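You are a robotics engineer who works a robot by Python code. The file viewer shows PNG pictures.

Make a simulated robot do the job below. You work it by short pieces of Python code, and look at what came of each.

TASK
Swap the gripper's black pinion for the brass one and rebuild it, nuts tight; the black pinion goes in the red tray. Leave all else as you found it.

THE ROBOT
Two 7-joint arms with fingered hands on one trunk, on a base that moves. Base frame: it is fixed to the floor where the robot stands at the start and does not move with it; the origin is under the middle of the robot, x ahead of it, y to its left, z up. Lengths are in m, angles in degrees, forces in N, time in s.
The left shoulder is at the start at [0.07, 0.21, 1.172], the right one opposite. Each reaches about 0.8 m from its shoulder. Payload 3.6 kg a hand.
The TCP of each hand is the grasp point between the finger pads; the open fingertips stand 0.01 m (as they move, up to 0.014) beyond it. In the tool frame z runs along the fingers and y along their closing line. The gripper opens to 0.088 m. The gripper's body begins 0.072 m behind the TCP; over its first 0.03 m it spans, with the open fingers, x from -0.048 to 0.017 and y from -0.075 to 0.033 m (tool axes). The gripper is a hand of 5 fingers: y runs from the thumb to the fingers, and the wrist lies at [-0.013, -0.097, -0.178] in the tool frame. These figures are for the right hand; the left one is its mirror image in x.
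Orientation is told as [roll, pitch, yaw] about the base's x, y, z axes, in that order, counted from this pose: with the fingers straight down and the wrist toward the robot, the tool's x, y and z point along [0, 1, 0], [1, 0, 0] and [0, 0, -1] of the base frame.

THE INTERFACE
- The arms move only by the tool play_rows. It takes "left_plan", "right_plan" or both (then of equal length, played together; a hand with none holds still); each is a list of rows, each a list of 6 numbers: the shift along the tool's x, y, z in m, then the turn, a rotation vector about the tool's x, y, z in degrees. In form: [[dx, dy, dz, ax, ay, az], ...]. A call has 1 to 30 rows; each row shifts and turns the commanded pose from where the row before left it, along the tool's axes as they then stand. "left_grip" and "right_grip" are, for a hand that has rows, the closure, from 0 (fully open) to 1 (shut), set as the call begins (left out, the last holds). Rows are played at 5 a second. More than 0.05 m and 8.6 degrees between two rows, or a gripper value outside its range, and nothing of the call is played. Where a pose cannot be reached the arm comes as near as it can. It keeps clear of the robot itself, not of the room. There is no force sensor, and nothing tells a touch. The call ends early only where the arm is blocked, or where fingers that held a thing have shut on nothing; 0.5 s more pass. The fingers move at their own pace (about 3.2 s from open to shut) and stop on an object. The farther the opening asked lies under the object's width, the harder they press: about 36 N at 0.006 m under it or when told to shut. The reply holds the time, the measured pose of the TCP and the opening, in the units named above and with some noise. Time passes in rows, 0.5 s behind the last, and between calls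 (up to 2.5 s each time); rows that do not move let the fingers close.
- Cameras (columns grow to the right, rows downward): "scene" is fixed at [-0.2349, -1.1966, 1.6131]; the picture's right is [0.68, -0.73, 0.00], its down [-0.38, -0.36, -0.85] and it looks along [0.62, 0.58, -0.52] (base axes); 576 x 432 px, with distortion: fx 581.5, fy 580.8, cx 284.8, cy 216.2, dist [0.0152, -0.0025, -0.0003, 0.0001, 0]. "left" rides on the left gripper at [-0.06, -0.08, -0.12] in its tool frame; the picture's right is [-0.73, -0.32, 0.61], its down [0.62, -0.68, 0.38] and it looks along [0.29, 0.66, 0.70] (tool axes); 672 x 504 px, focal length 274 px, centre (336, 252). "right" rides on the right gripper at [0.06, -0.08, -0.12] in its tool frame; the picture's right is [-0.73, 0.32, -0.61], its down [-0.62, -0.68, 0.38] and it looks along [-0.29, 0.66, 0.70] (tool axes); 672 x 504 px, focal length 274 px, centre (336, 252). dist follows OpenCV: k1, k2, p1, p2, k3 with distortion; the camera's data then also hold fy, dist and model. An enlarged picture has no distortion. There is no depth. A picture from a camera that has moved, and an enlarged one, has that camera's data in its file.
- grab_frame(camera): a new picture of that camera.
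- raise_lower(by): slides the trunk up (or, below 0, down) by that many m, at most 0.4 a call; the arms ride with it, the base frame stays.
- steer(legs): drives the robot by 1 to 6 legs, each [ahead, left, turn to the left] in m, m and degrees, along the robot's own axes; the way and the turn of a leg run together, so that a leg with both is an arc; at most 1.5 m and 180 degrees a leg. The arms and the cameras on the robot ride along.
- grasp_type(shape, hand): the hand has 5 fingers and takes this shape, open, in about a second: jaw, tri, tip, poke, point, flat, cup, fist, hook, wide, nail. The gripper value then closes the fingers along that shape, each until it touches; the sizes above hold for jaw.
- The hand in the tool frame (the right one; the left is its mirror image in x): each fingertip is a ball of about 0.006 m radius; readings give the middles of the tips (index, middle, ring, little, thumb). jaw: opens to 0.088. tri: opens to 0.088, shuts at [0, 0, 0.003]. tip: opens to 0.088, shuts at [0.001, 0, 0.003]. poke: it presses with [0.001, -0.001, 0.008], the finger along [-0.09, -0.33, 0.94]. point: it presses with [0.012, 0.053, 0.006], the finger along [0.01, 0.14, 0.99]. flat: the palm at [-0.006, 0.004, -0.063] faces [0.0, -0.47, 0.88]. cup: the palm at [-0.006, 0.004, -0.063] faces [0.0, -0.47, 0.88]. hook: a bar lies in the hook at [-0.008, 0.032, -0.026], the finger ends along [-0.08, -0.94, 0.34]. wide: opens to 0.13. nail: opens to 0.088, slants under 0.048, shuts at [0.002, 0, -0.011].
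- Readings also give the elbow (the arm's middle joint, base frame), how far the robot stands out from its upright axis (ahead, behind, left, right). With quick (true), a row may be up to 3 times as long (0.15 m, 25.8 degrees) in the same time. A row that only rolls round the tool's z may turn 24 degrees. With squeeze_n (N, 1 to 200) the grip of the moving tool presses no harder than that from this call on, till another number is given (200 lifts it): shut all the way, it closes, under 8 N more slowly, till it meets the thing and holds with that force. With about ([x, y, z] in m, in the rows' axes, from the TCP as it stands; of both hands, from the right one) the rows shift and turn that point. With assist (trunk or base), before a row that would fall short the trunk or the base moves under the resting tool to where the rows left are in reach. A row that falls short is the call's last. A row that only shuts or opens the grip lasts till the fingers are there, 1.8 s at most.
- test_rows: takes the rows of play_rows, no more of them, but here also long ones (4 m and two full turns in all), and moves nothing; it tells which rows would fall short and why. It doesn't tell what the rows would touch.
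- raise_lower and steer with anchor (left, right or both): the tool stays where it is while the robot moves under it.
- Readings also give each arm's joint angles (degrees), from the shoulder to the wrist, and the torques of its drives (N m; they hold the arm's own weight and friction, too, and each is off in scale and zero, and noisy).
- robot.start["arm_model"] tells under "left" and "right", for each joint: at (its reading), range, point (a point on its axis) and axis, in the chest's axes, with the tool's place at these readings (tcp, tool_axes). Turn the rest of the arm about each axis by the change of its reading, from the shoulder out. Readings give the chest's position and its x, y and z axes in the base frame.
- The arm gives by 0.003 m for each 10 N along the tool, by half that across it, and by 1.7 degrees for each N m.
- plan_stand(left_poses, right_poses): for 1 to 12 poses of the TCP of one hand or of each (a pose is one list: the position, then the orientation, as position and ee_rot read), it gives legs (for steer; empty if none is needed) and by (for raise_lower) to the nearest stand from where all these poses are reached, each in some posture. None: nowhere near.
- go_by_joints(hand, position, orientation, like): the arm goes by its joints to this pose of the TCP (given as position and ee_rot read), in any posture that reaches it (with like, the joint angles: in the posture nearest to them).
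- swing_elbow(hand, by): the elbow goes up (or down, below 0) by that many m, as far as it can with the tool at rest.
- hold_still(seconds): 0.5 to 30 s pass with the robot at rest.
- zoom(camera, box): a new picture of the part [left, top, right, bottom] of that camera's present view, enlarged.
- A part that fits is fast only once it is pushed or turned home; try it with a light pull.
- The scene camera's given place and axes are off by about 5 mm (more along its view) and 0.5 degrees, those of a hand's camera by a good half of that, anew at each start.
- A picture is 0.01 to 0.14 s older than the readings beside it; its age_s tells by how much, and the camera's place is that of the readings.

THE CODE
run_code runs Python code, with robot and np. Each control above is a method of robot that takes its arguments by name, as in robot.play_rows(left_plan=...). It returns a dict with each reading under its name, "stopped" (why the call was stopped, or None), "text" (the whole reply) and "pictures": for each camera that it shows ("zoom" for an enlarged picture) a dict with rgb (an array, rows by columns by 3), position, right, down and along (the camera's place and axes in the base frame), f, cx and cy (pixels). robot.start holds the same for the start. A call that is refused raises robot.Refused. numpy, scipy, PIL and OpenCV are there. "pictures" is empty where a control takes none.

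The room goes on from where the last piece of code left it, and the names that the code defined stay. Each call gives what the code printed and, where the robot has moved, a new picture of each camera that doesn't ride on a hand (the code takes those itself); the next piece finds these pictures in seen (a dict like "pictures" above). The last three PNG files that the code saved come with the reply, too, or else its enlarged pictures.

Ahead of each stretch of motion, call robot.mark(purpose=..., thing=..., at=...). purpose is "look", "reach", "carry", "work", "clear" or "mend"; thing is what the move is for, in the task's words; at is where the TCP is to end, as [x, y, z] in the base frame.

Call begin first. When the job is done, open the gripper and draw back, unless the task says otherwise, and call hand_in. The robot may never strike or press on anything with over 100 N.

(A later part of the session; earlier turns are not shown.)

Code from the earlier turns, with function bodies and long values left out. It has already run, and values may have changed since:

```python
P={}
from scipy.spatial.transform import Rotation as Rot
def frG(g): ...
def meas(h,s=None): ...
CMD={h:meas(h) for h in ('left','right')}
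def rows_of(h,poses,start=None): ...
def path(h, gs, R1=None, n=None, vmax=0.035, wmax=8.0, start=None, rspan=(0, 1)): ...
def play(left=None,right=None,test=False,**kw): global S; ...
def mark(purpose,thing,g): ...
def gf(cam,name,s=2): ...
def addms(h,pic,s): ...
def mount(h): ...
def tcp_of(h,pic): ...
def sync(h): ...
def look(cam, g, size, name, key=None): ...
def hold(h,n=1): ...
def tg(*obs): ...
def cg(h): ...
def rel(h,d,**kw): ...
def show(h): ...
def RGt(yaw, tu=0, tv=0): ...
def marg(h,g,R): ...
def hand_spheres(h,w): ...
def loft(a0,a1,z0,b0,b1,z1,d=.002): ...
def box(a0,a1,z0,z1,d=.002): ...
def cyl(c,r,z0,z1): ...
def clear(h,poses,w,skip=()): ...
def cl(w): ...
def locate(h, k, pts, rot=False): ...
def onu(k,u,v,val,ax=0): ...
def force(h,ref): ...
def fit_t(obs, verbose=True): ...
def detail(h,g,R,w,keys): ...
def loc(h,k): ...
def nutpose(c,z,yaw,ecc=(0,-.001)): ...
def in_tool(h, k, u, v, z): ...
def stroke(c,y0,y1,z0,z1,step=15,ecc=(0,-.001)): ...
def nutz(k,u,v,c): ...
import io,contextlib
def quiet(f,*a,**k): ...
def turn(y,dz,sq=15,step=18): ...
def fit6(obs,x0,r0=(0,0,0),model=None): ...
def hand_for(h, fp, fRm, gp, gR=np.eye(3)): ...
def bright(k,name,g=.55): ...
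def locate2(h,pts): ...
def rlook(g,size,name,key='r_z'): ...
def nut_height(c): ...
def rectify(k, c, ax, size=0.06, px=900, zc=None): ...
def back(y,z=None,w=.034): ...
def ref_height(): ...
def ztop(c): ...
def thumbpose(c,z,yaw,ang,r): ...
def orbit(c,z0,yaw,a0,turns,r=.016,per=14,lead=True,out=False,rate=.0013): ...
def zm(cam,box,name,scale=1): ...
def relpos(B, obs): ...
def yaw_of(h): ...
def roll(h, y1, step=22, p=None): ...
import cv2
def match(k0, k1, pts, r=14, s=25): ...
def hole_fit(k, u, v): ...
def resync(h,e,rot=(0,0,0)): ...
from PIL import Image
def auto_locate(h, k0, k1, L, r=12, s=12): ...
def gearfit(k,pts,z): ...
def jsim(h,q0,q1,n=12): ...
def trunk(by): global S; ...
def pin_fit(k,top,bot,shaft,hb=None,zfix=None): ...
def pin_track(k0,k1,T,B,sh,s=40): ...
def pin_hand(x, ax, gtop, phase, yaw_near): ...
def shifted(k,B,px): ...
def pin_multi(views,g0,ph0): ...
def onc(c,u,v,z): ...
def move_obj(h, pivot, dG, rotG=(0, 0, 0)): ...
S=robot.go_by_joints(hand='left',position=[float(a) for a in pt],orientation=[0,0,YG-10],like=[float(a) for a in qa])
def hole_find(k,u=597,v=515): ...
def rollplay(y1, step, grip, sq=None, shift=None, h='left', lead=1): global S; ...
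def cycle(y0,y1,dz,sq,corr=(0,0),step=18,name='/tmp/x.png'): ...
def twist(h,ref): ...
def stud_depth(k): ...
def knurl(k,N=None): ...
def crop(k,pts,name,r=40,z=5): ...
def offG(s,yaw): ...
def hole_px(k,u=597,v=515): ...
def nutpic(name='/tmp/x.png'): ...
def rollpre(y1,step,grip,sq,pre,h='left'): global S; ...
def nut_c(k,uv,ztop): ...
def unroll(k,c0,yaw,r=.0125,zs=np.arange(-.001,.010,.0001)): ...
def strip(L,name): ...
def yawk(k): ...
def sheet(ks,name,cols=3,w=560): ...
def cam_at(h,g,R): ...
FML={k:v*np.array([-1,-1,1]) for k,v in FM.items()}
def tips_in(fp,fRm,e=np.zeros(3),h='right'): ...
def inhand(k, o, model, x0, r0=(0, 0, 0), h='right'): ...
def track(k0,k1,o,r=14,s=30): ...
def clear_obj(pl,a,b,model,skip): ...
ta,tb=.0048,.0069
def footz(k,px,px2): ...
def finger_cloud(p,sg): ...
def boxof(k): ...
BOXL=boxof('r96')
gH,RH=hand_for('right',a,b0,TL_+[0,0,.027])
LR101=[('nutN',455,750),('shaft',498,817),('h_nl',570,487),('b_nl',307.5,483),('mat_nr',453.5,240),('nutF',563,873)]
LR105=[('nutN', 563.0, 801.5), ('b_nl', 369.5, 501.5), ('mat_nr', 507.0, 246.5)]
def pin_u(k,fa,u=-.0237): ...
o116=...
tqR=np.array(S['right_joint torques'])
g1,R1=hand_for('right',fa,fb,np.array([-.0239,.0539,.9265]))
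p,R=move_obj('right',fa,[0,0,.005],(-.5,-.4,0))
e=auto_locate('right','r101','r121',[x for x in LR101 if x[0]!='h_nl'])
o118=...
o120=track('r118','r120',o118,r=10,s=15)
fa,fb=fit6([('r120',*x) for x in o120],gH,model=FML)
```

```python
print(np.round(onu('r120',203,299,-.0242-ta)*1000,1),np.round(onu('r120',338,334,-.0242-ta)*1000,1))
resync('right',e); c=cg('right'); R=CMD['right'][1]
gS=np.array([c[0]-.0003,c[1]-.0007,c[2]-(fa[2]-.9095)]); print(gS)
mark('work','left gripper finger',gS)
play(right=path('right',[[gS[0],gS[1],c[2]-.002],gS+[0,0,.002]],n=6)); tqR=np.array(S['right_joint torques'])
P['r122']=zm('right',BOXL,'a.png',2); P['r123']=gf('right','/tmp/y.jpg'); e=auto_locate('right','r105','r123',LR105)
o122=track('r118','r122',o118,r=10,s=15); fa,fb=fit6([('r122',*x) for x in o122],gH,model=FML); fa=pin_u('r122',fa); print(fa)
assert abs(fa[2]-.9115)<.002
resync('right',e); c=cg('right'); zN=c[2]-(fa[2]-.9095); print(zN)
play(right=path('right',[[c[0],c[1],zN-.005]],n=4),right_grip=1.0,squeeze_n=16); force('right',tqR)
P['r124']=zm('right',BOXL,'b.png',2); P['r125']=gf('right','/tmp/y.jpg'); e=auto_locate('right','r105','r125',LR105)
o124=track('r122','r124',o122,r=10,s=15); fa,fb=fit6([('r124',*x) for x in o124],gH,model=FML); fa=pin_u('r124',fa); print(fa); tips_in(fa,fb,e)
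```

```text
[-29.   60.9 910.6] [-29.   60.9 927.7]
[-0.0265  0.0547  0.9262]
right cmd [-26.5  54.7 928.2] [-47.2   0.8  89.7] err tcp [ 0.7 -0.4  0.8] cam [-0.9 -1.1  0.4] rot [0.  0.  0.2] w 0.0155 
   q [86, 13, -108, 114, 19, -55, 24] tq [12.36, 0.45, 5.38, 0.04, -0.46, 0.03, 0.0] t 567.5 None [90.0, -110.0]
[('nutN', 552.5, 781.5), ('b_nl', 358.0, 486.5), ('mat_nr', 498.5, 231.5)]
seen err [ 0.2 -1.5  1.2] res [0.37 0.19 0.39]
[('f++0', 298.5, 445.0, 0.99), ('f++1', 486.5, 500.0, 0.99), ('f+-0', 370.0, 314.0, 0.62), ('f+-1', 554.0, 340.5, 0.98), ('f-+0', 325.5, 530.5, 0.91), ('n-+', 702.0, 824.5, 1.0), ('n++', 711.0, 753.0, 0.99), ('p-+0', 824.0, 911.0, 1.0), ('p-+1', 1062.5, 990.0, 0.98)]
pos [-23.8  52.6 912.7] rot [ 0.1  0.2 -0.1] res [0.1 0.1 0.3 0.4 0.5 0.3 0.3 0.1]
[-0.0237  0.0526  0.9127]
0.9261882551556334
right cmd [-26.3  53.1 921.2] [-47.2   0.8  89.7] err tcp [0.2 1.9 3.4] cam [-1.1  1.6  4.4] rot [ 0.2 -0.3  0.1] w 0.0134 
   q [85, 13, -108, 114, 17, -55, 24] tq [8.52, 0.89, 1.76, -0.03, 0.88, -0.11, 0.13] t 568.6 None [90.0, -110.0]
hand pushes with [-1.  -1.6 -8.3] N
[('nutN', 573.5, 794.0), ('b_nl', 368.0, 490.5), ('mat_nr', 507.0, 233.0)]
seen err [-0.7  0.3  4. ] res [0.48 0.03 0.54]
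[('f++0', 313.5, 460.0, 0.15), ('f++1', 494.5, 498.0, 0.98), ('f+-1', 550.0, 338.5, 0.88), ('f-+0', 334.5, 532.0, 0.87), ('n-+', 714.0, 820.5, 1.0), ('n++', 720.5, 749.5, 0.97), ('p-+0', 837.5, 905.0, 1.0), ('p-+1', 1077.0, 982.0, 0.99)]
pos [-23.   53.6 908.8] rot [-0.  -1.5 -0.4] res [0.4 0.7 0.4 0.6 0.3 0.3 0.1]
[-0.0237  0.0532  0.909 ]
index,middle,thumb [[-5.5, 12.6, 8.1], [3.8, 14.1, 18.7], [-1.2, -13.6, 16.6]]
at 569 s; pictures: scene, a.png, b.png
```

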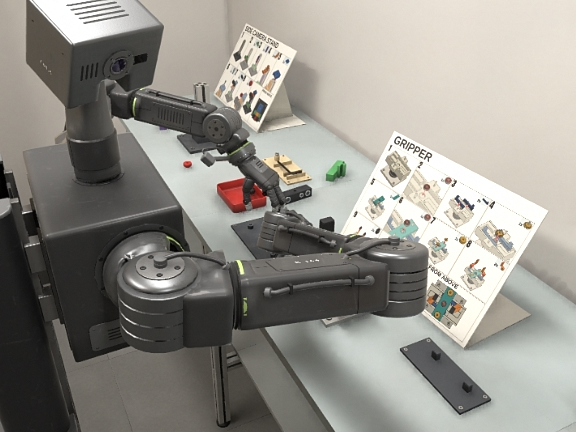

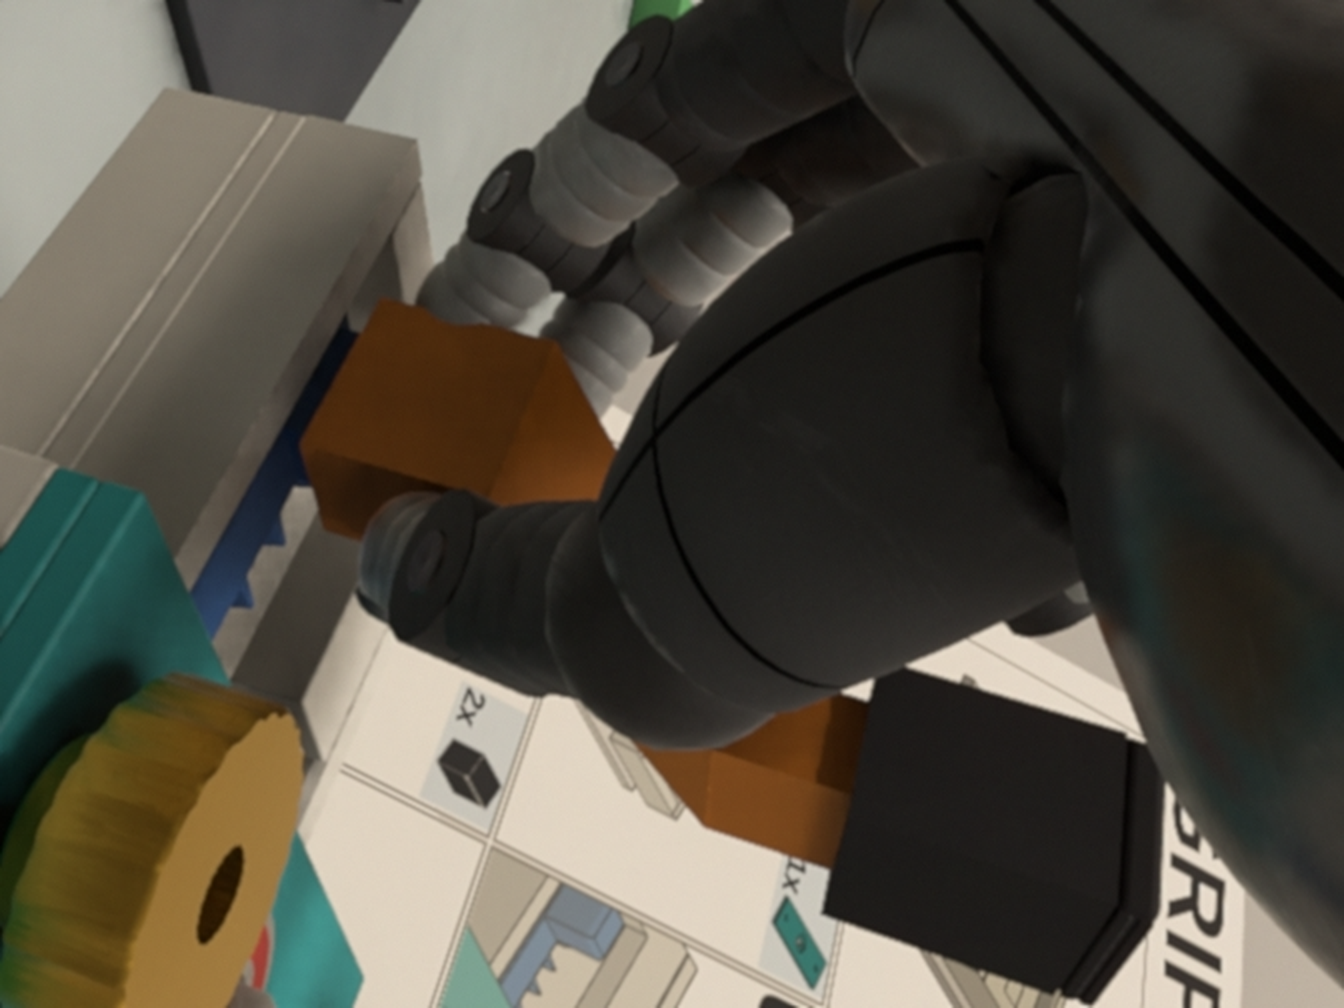

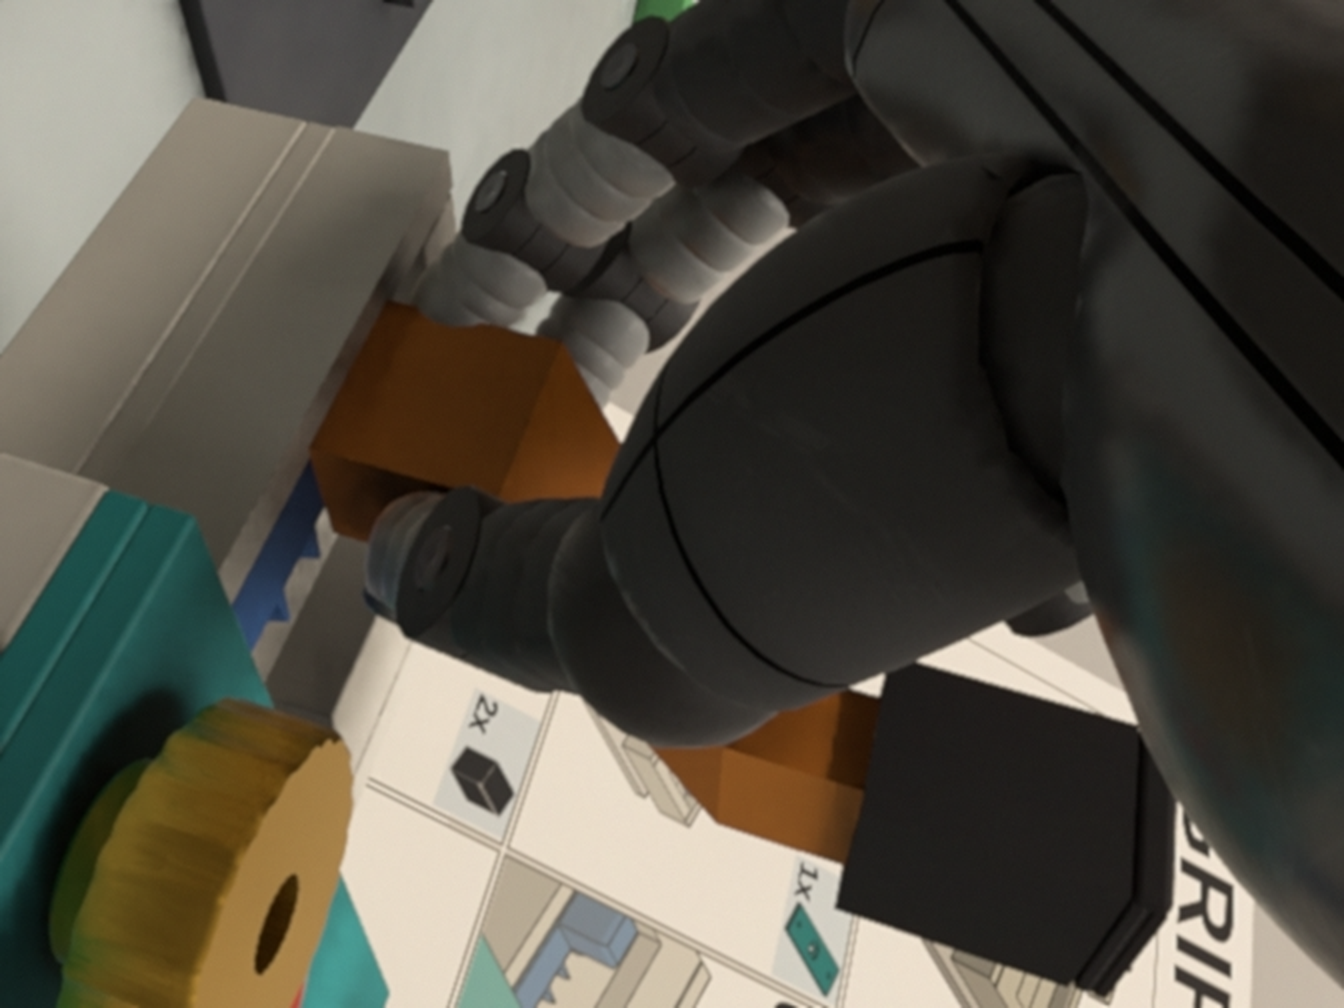

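```python
c=cg('right')
play(right=path('right',[c-[0,0,.0045]],n=3),right_grip=1.0,squeeze_n=22); force('right',tqR)
def chk(k0,o0,k,name):
    P[k]=zm('right',BOXL,name,2); P[k+'f']=gf('right','/tmp/y.jpg'); e=auto_locate('right','r105',k+'f',LR105)
    with contextlib.redirect_stdout(io.StringIO()): o=track(k0,k,o0,r=10,s=18)
    fa,fb=fit6([(k,*x) for x in o],gH,model=FML); fa=pin_u(k,fa); print(fa,'tcp z',cg('right')[2]+e[2]); tips_in(fa,fb,e); return e,fa
o124=[('f++0',308,451),('f++1',494.5,498),('f+-0',388,301),('f+-1',561,341),('f-+0',334.5,532),('n-+',714,820.5),('n++',720.5,749.5),('p-+0',837.5,905),('p-+1',1077,982)]
chk('r124',o124,'r126','a.png')
play(right=path('right',[[c[0]+.0003,c[1],zN+.0008]],n=6)); force('right',tqR)
chk('r124',o124,'r127','b.png')
W=Image.new('RGB',(1500,1000))
for i,k in enumerate(['r126','r127']): W.paste(Image.fromarray(np.clip(P[k]['rgb'][140:340,110:260].astype(float)*2.2,0,255).astype(np.uint8)).resize((750,1000),Image.BICUBIC),(750*i,0))
W.save('c.png')
```

```text
right cmd [-26.3  53.1 916.7] [-47.2   0.8  89.7] err tcp [-0.1  2.1  6.1] cam [-0.2  2.   6.8] rot [ 0.3 -0.5 -0. ] w 0.0141 
   q [85, 13, -108, 114, 17, -55, 24] tq [5.72, -0.69, -0.56, -0.02, 1.64, 0.2, 0.23] t 569.3 None [90.0, -110.0]
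hand pushes with [ -0.8   0.6 -15. ] N
[('nutN', 581.0, 799.0), ('b_nl', 371.0, 492.0), ('mat_nr', 509.0, 232.5)]
seen err [-0.5  0.8  7. ] res [0.28 0.11 0.2 ]
pos [-21.7  54.6 908.7] rot [ 0.4 -1.7 -0.6] res [0.6 1.1 0.1 0.6 0.3 0.6 0.3 0.3 0.2]
[-0.0237  0.0534  0.9091] tcp z 0.9237124186710908
index,middle,thumb [[-5.3, 14.5, 6.8], [4.7, 13.5, 19.5], [0.2, -13.3, 15.1]]
right cmd [-26.   53.1 927. ] [-47.2   0.8  89.7] err tcp [ 0.7  1.7 -1.2] cam [ 1.7  1.8 -1.8] rot [-0.1 -0.   0.1] w 0.0138 
   q [86, 13, -108, 114, 18, -55, 24] tq [13.32, 0.33, 5.79, 0.39, -0.36, 0.12, -0.04] t 570.7 None [90.0, -110.0]
hand pushes with [-1.5 -0.8  1.4] N
[('nutN', 566.5, 791.0), ('b_nl', 364.0, 488.0), ('mat_nr', 505.0, 230.0)]
seen err [ 0.5  0.8 -1.1] res [0.37 0.19 0.44]
pos [-22.3  54.  909.5] rot [-0.4 -0.  -2.6] res [0.2 0.2 0.  0.3 0.6 0.6 0.2 0.1]
[-0.0237  0.0532  0.9099] tcp z 0.925913495288347
index,middle,thumb [[-5.2, 13.0, 8.1], [4.9, 13.9, 19.9], [0.6, -12.8, 15.6]]
at 571 s; pictures: scene, a.png, b.png, c.png
```

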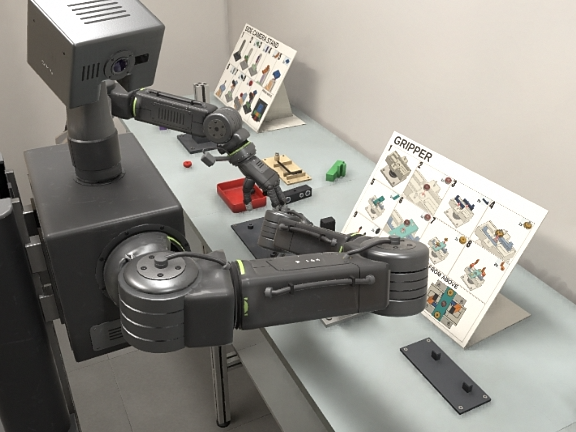

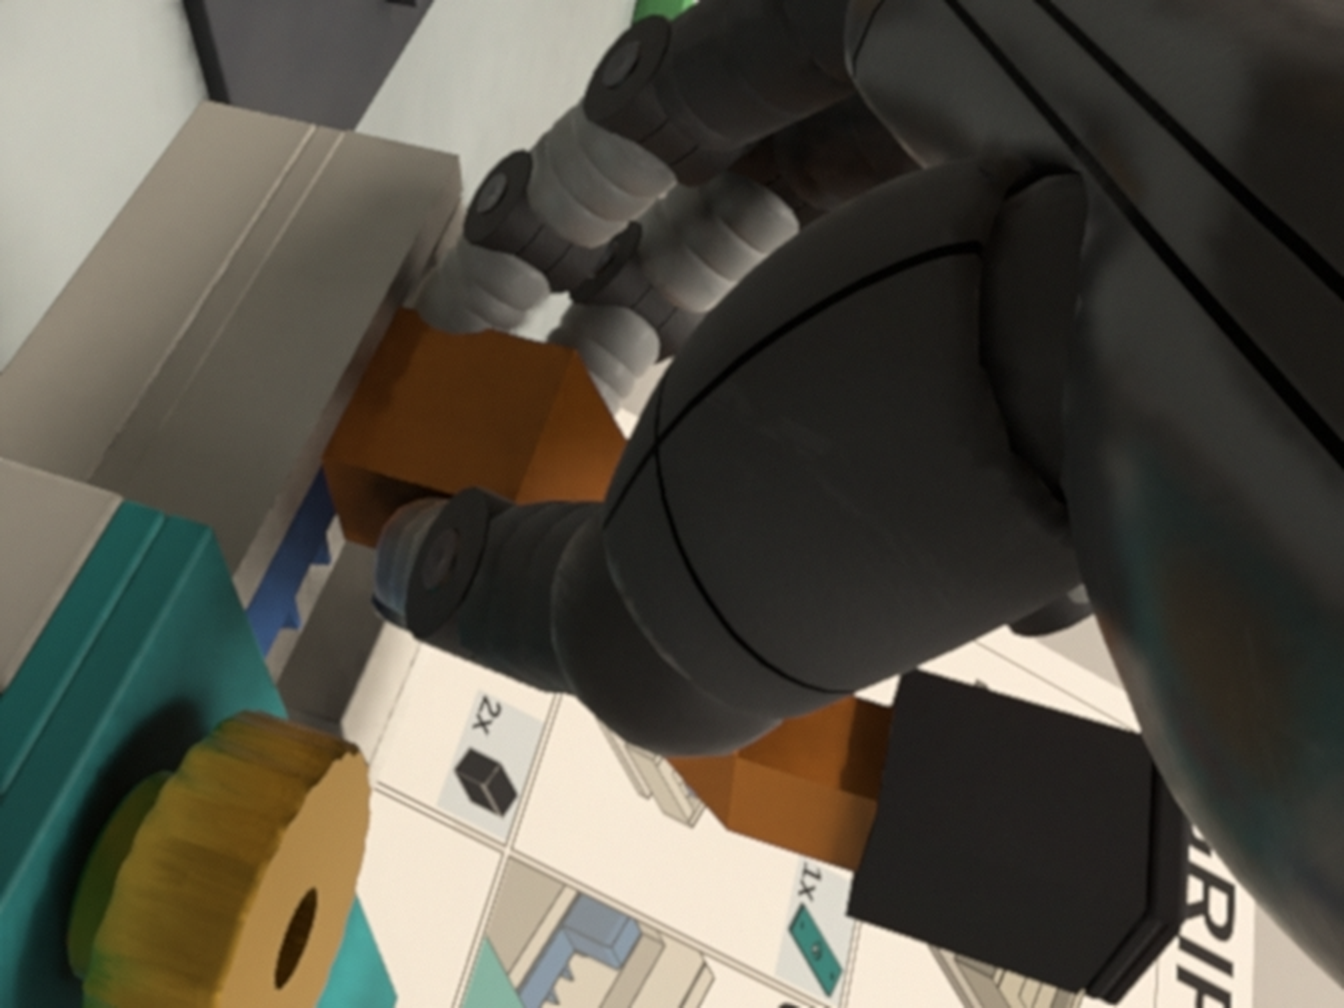

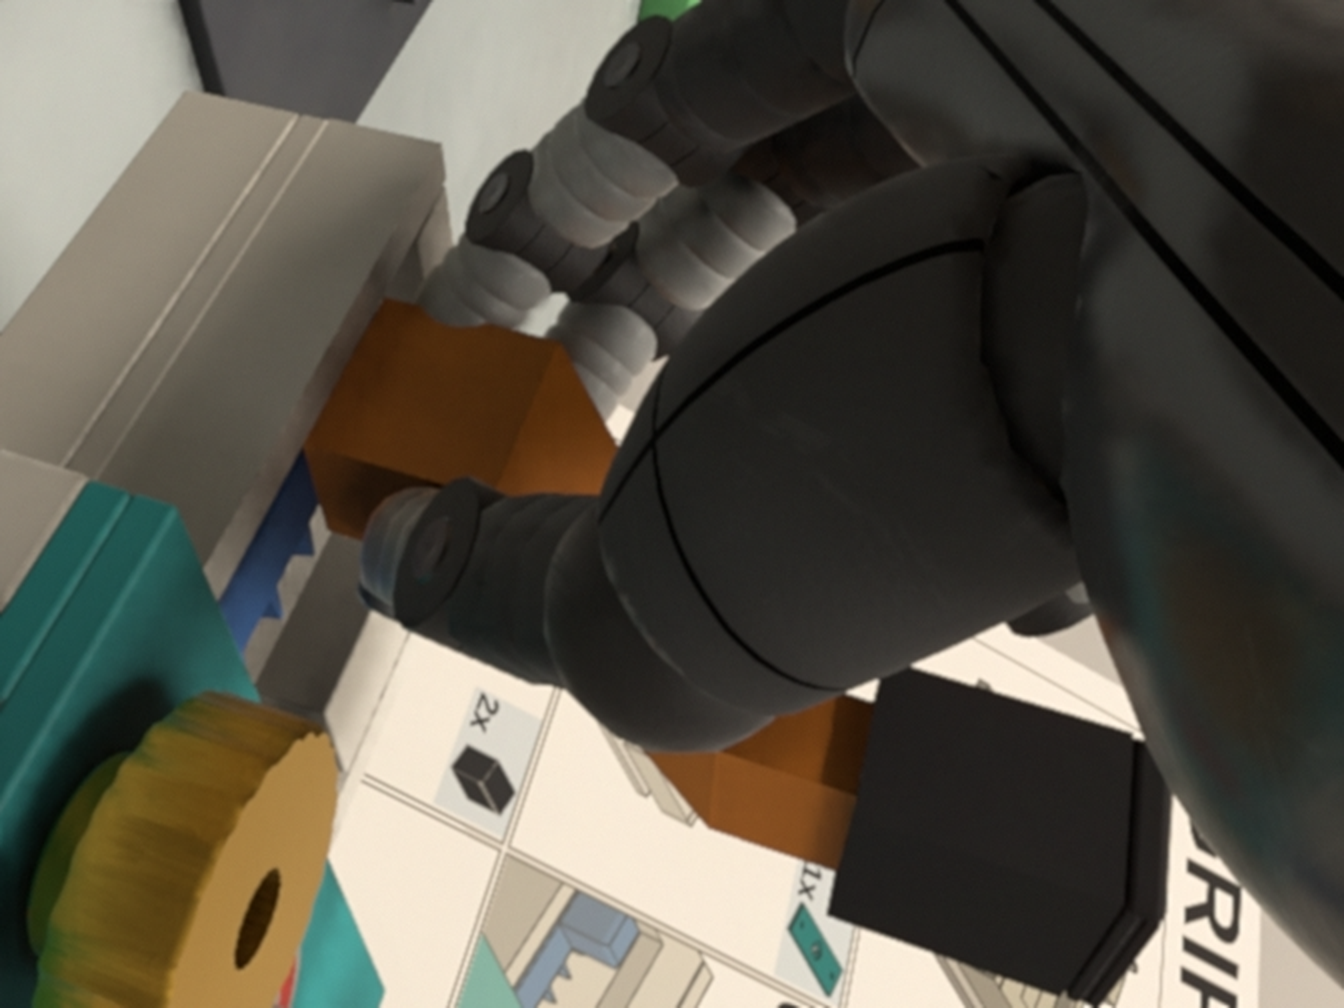

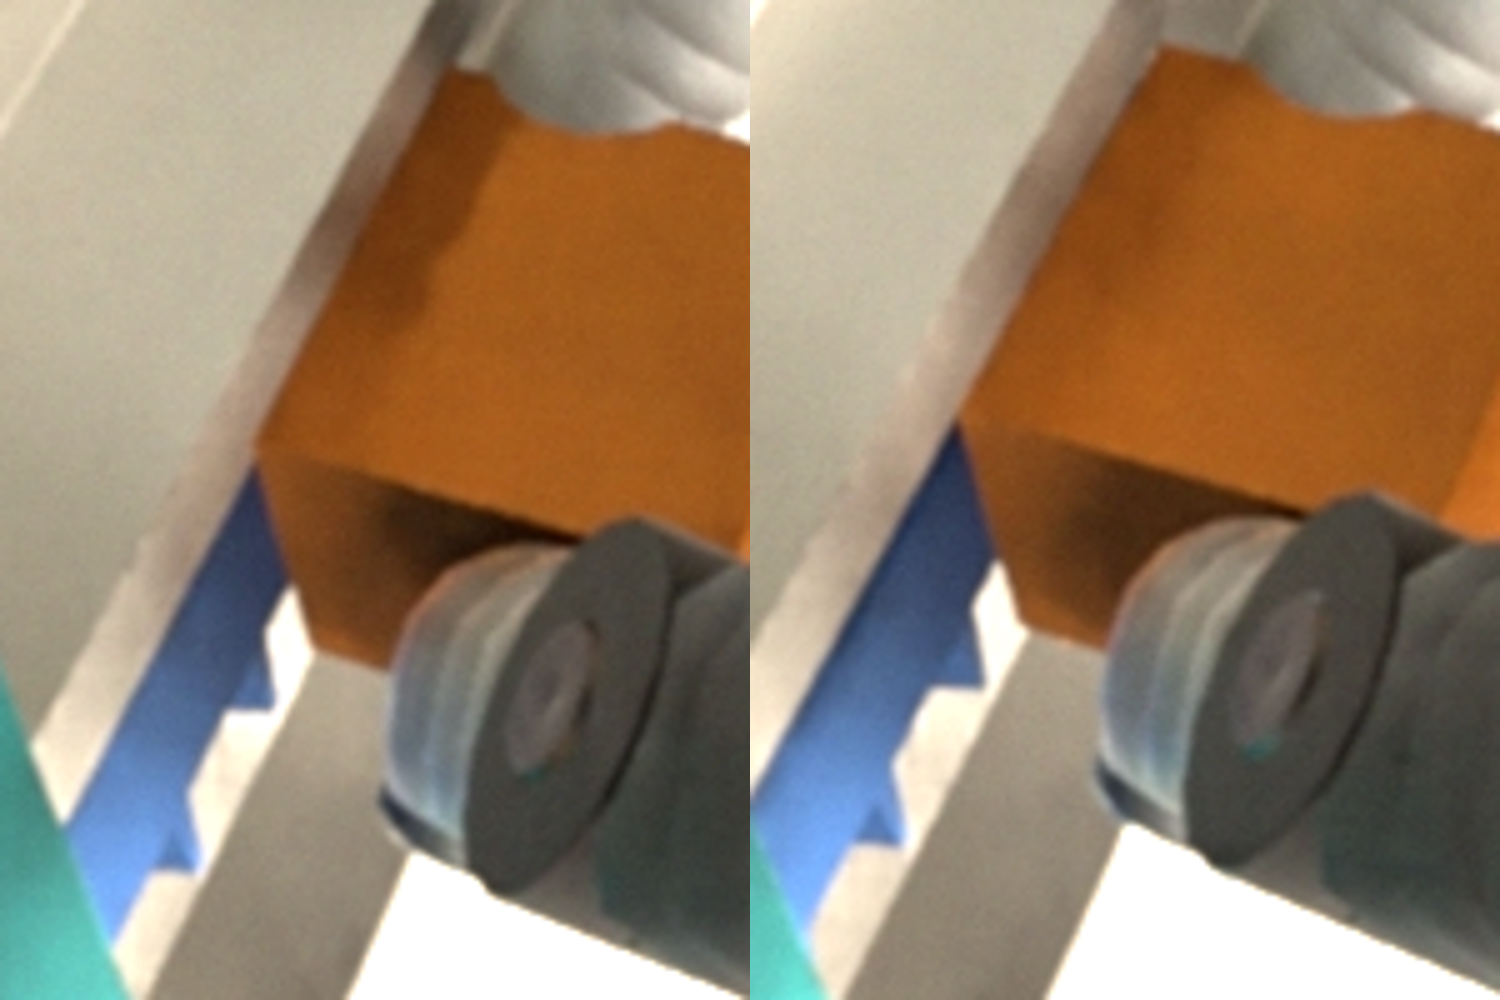

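```python
c=cg('right')
play(right=[(frG(c+[0,0,.0013]),CMD['right'][1])]); force('right',tqR)
chk('r124',o124,'r128','b.png')
W=Image.new('RGB',(1500,1000))
for i,k in enumerate(['r127','r128']): W.paste(Image.fromarray(np.clip(P[k]['rgb'][140:340,110:260].astype(float)*2.2,0,255).astype(np.uint8)).resize((750,1000),Image.BICUBIC),(750*i,0))
W.save('c.png')
FP=[(303,446),(313,555),(281,617),(558,341),(707,826),(828,913),(186,91),(440,143),(175,505)]
print(np.array(match('r127','r128',FP,10,20))-np.c_[FP,np.zeros(len(FP))])
```

```text
right cmd [-26.   53.1 928.3] [-47.2   0.8  89.7] err tcp [ 1.   1.  -3.3] cam [-0.1  0.6 -2.6] rot [-0.   0.1  0.1] w 0.0139 
   q [86, 13, -108, 114, 18, -55, 24] tq [13.94, 0.22, 6.34, 0.87, -0.51, 0.0, -0.05] t 571.2 None [90.0, -110.0]
hand pushes with [-2.8 -2.5  4. ] N
[('nutN', 563.5, 788.0), ('b_nl', 363.5, 488.0), ('mat_nr', 504.0, 231.0)]
seen err [ 0.3  0.3 -1.7] res [0.55 0.18 0.59]
pos [-23.   53.6 910.1] rot [ 0.   0.2 -2.5] res [0.5 0.4 0.2 0.2 0.5 0.7 0.2 0.1]
[-0.0237  0.0532  0.9103] tcp z 0.9265988461909767
index,middle,thumb [[-4.7, 12.5, 9.4], [4.5, 13.6, 20.1], [0.2, -13.1, 16.0]]
[[-2.5  -5.5   0.97]
 [-2.   -2.5   0.95]
 [-2.   -3.5   0.92]
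 [-1.    0.    0.97]
 [-2.5   0.5   1.  ]
 [-3.    1.5   1.  ]
 [-4.    1.5   0.99]
 [-4.5   0.5   1.  ]
 [-6.   -2.5   0.99]]
at 571 s; pictures: scene, b.png, c.png
```

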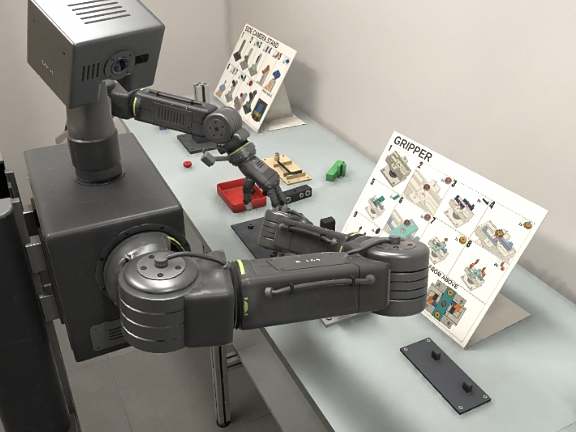

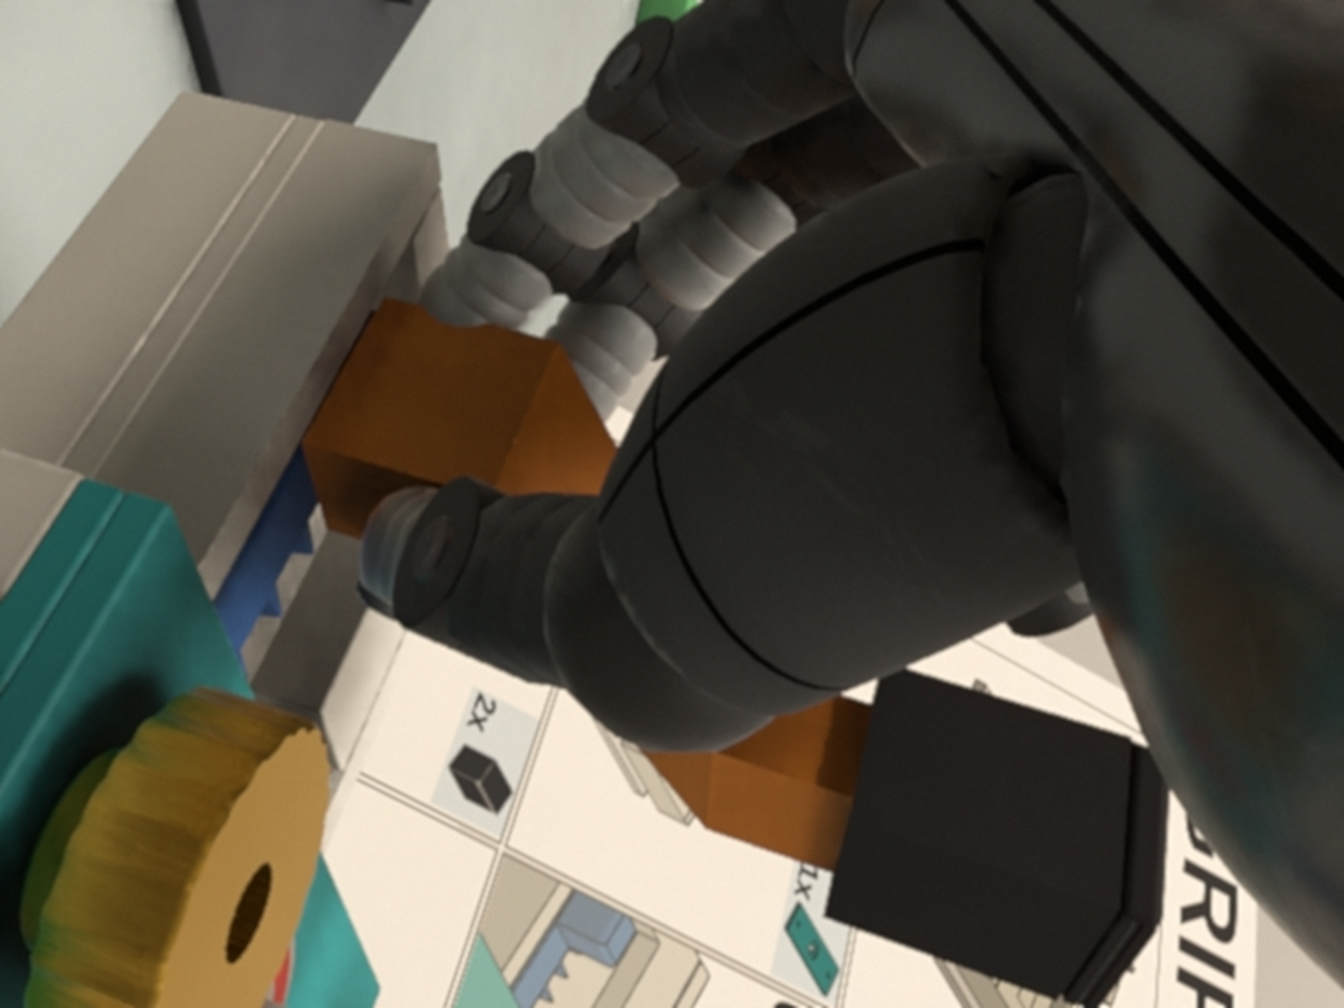

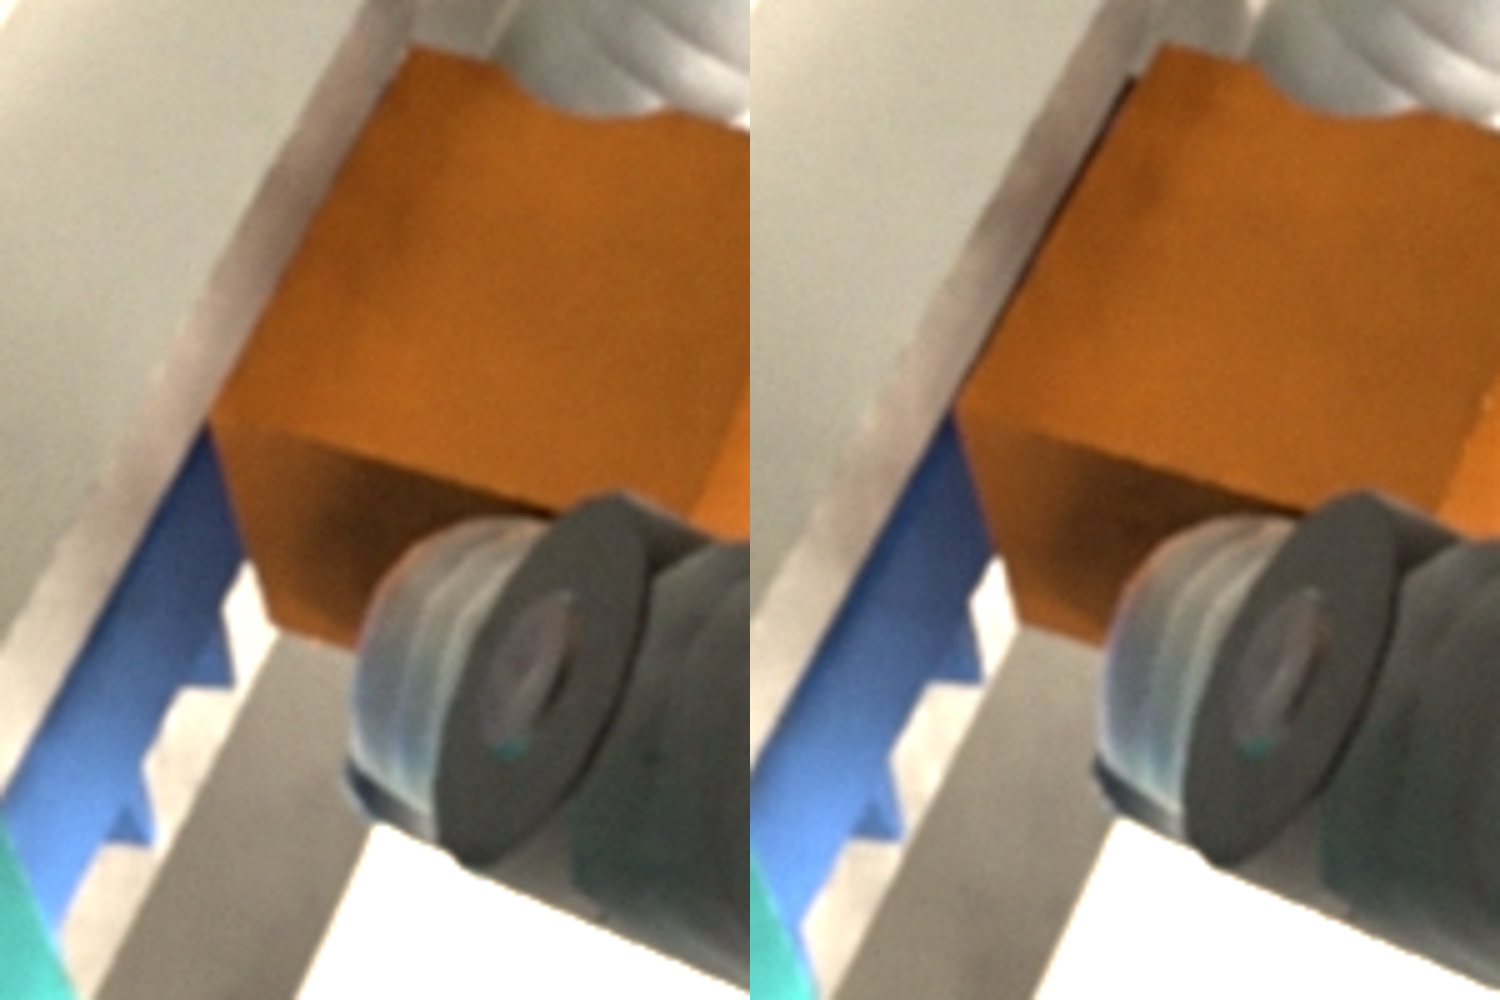

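```python
c=cg('right'); st=(frG([c[0],c[1]+.0003,.9258]),CMD['right'][1])
mark('clear','left gripper finger',c+[-.03,0,.03])
play(right=[st]); play(right=hold('right',1),right_grip=cl(.033))
P['r130']=zm('right',BOXL,'a.png',2); P['r130f']=gf('right','/tmp/y.jpg'); e=auto_locate('right','r105','r130f',LR105)
look('left',np.array([0,0,.965]),.13,'b.png','l130'); look('scene',np.array([0,0,.975]),.1,'c.png','s130')
```

```text
right cmd [-26.   53.4 925.8] [-47.2   0.8  89.7] err tcp [-0.5  1.1 -0.6] cam [-1.3  1.3 -0.3] rot [-0.  -0.   0.1] w 0.0139 
   q [86, 13, -108, 114, 18, -55, 25] tq [12.39, -0.8, 5.04, 0.13, -0.12, 0.08, 0.04] t 572.0 None [90.0, -110.0]
right cmd [-26.   53.4 925.8] [-47.2   0.8  89.7] err tcp [-0.8  2.5  0.6] cam [-1.4  1.6 -0.8] rot [-0.  -0.   0.1] w 0.0326 
   q [86, 13, -108, 114, 18, -55, 25] tq [12.76, -0.07, 5.55, 0.32, -0.37, 0.04, -0.02] t 573.7 None [90.0, -110.0]
[('nutN', 571.5, 795.5), ('b_nl', 367.5, 490.5), ('mat_nr', 507.0, 232.5)]
seen err [-0.2  0.5 -0.8] res [0.38 0.05 0.5 ]
at 574 s; pictures: scene, a.png, b.png, c.png
```

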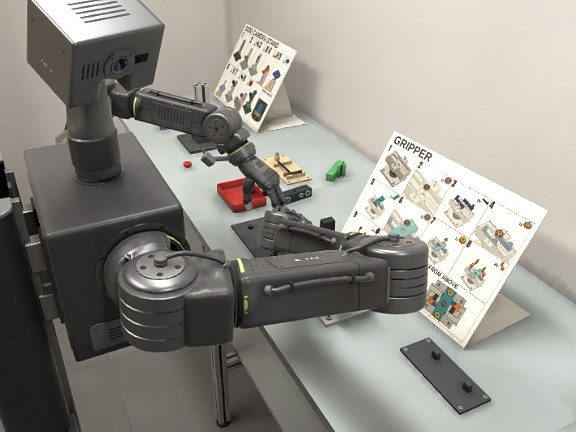

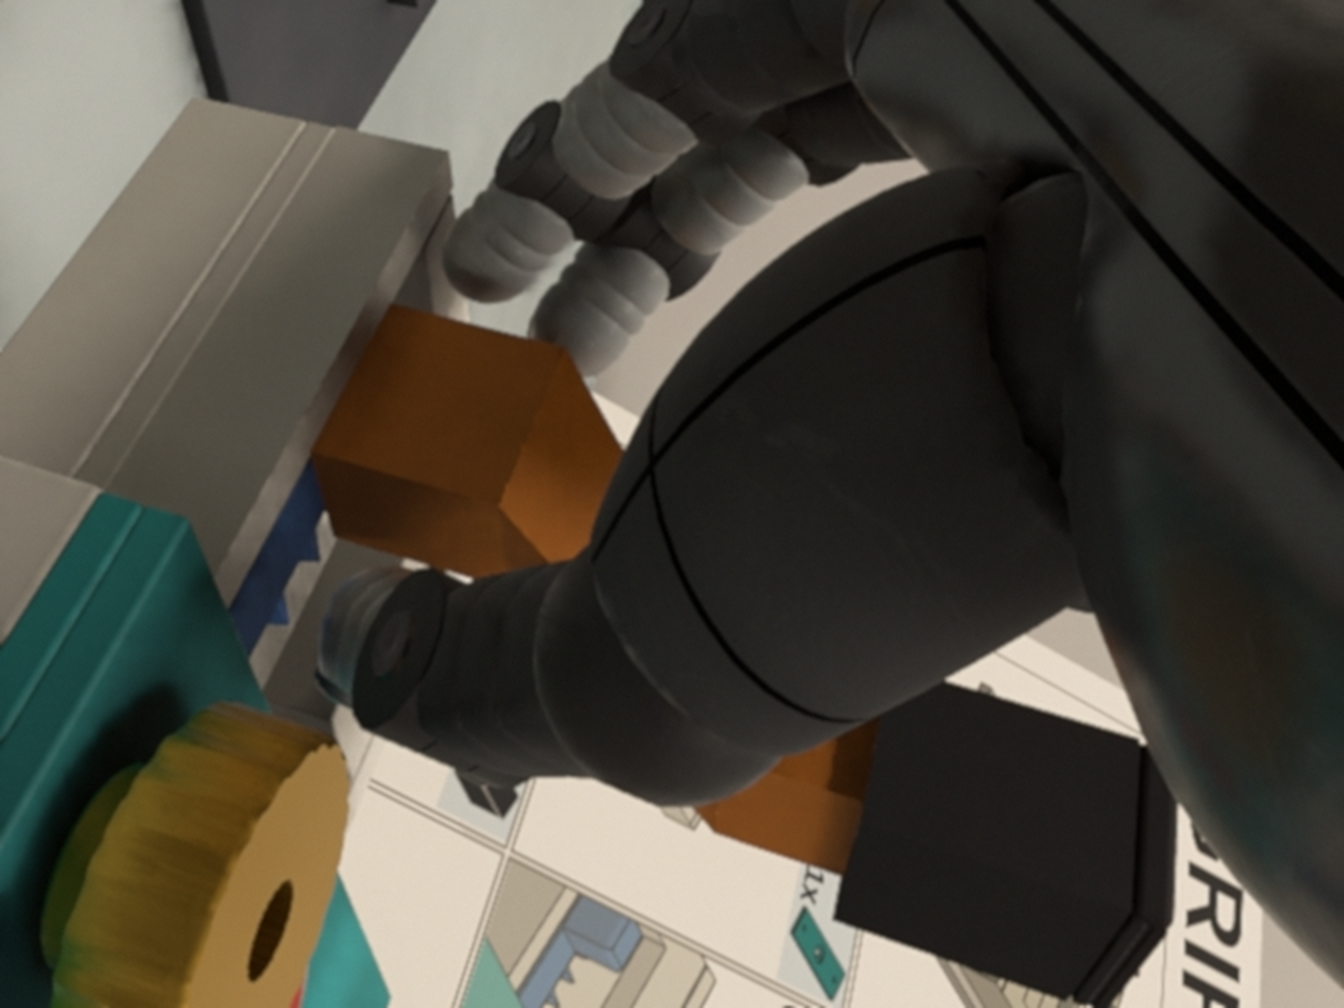

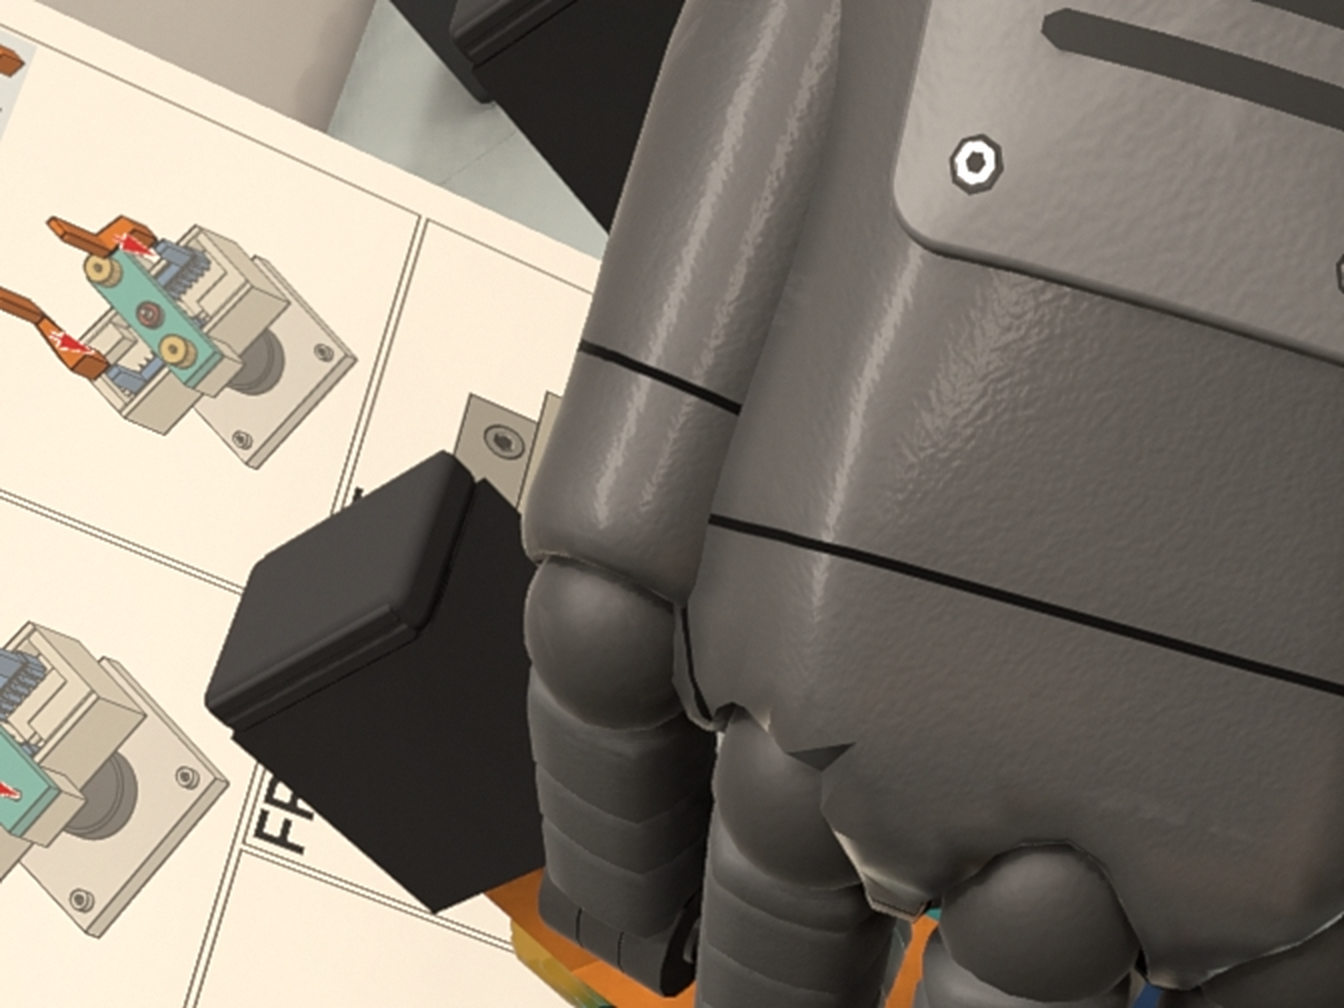

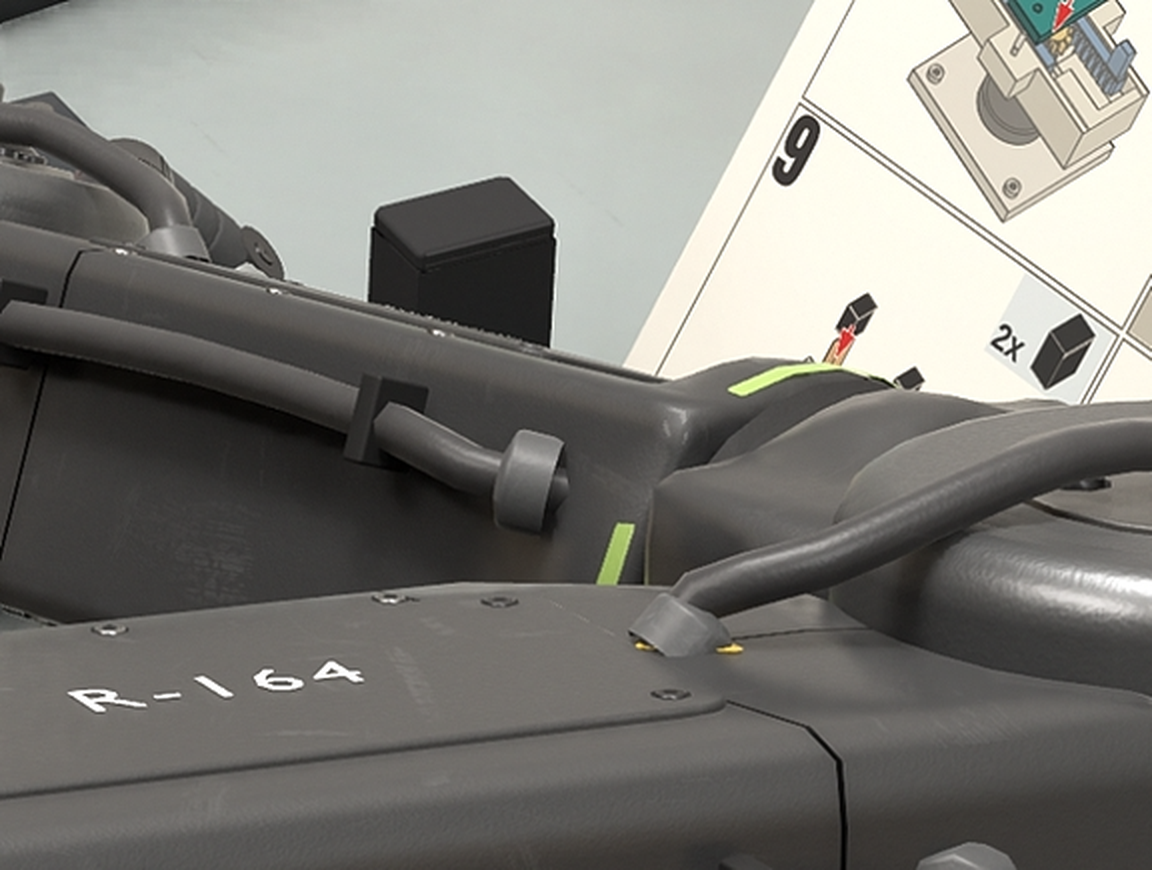

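```python
o130=[('f++0',311,453),('f++1',498,506),('f+-0',391,304),('f+-1',565,347),('f-+0',338,538),('n-+',715,832),('p-+0',834,917),('p-+1',1074,994)]
fa,fb=fit6([('r130',*x) for x in o130],gH,model=FML)
def warp_to(k,ref,box,s):
    # picture k in the pixel frame of ref (same camera), box in 2x coords, enlarged s times
    a,b=P[k],P[ref]; xs=(np.arange(int((box[2]-box[0])*s))+.5)/s+box[0]; ys=(np.arange(int((box[3]-box[1])*s))+.5)/s+box[1]
    U,V=np.meshgrid((xs/2-b['cx'])/b['f']*a['f']+a['cx']-.5,(ys/2-b['cy'])/b['f']*a['f']+a['cy']-.5)
    return cv2.remap(a['rgb'],U.astype(np.float32),V.astype(np.float32),cv2.INTER_CUBIC)
print([(k,P[k]['f']) for k in ['s0','s1','s2','s3','s4','s5','s6','s14','s95','s99','s130']])
Image.fromarray(np.hstack([warp_to(k,'s99',(610,320,830,500),2.5) for k in ['s5','s14','s99']])).save('a.png')
Image.fromarray(np.hstack([warp_to(k,'s130',(350,160,580,320),2.4) for k in ['s5','s110','s130']])).save('b.png')
```

```text
pos [-23.4  53.1 909.7] rot [-0.2  0.5 -0.4] res [0.1 0.1 0.2 0.3 0.6 0.3 0.4 0.2]
[('s0', 2107.3), ('s1', 3043.4), ('s2', 3489.8), ('s3', 2663.8), ('s4', 2199.2), ('s5', 3489.8), ('s6', 3489.8), ('s14', 3492.8), ('s95', 3417.8), ('s99', 3492.8), ('s130', 3489.8)]
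at 574 s; pictures: a.png, b.png
```

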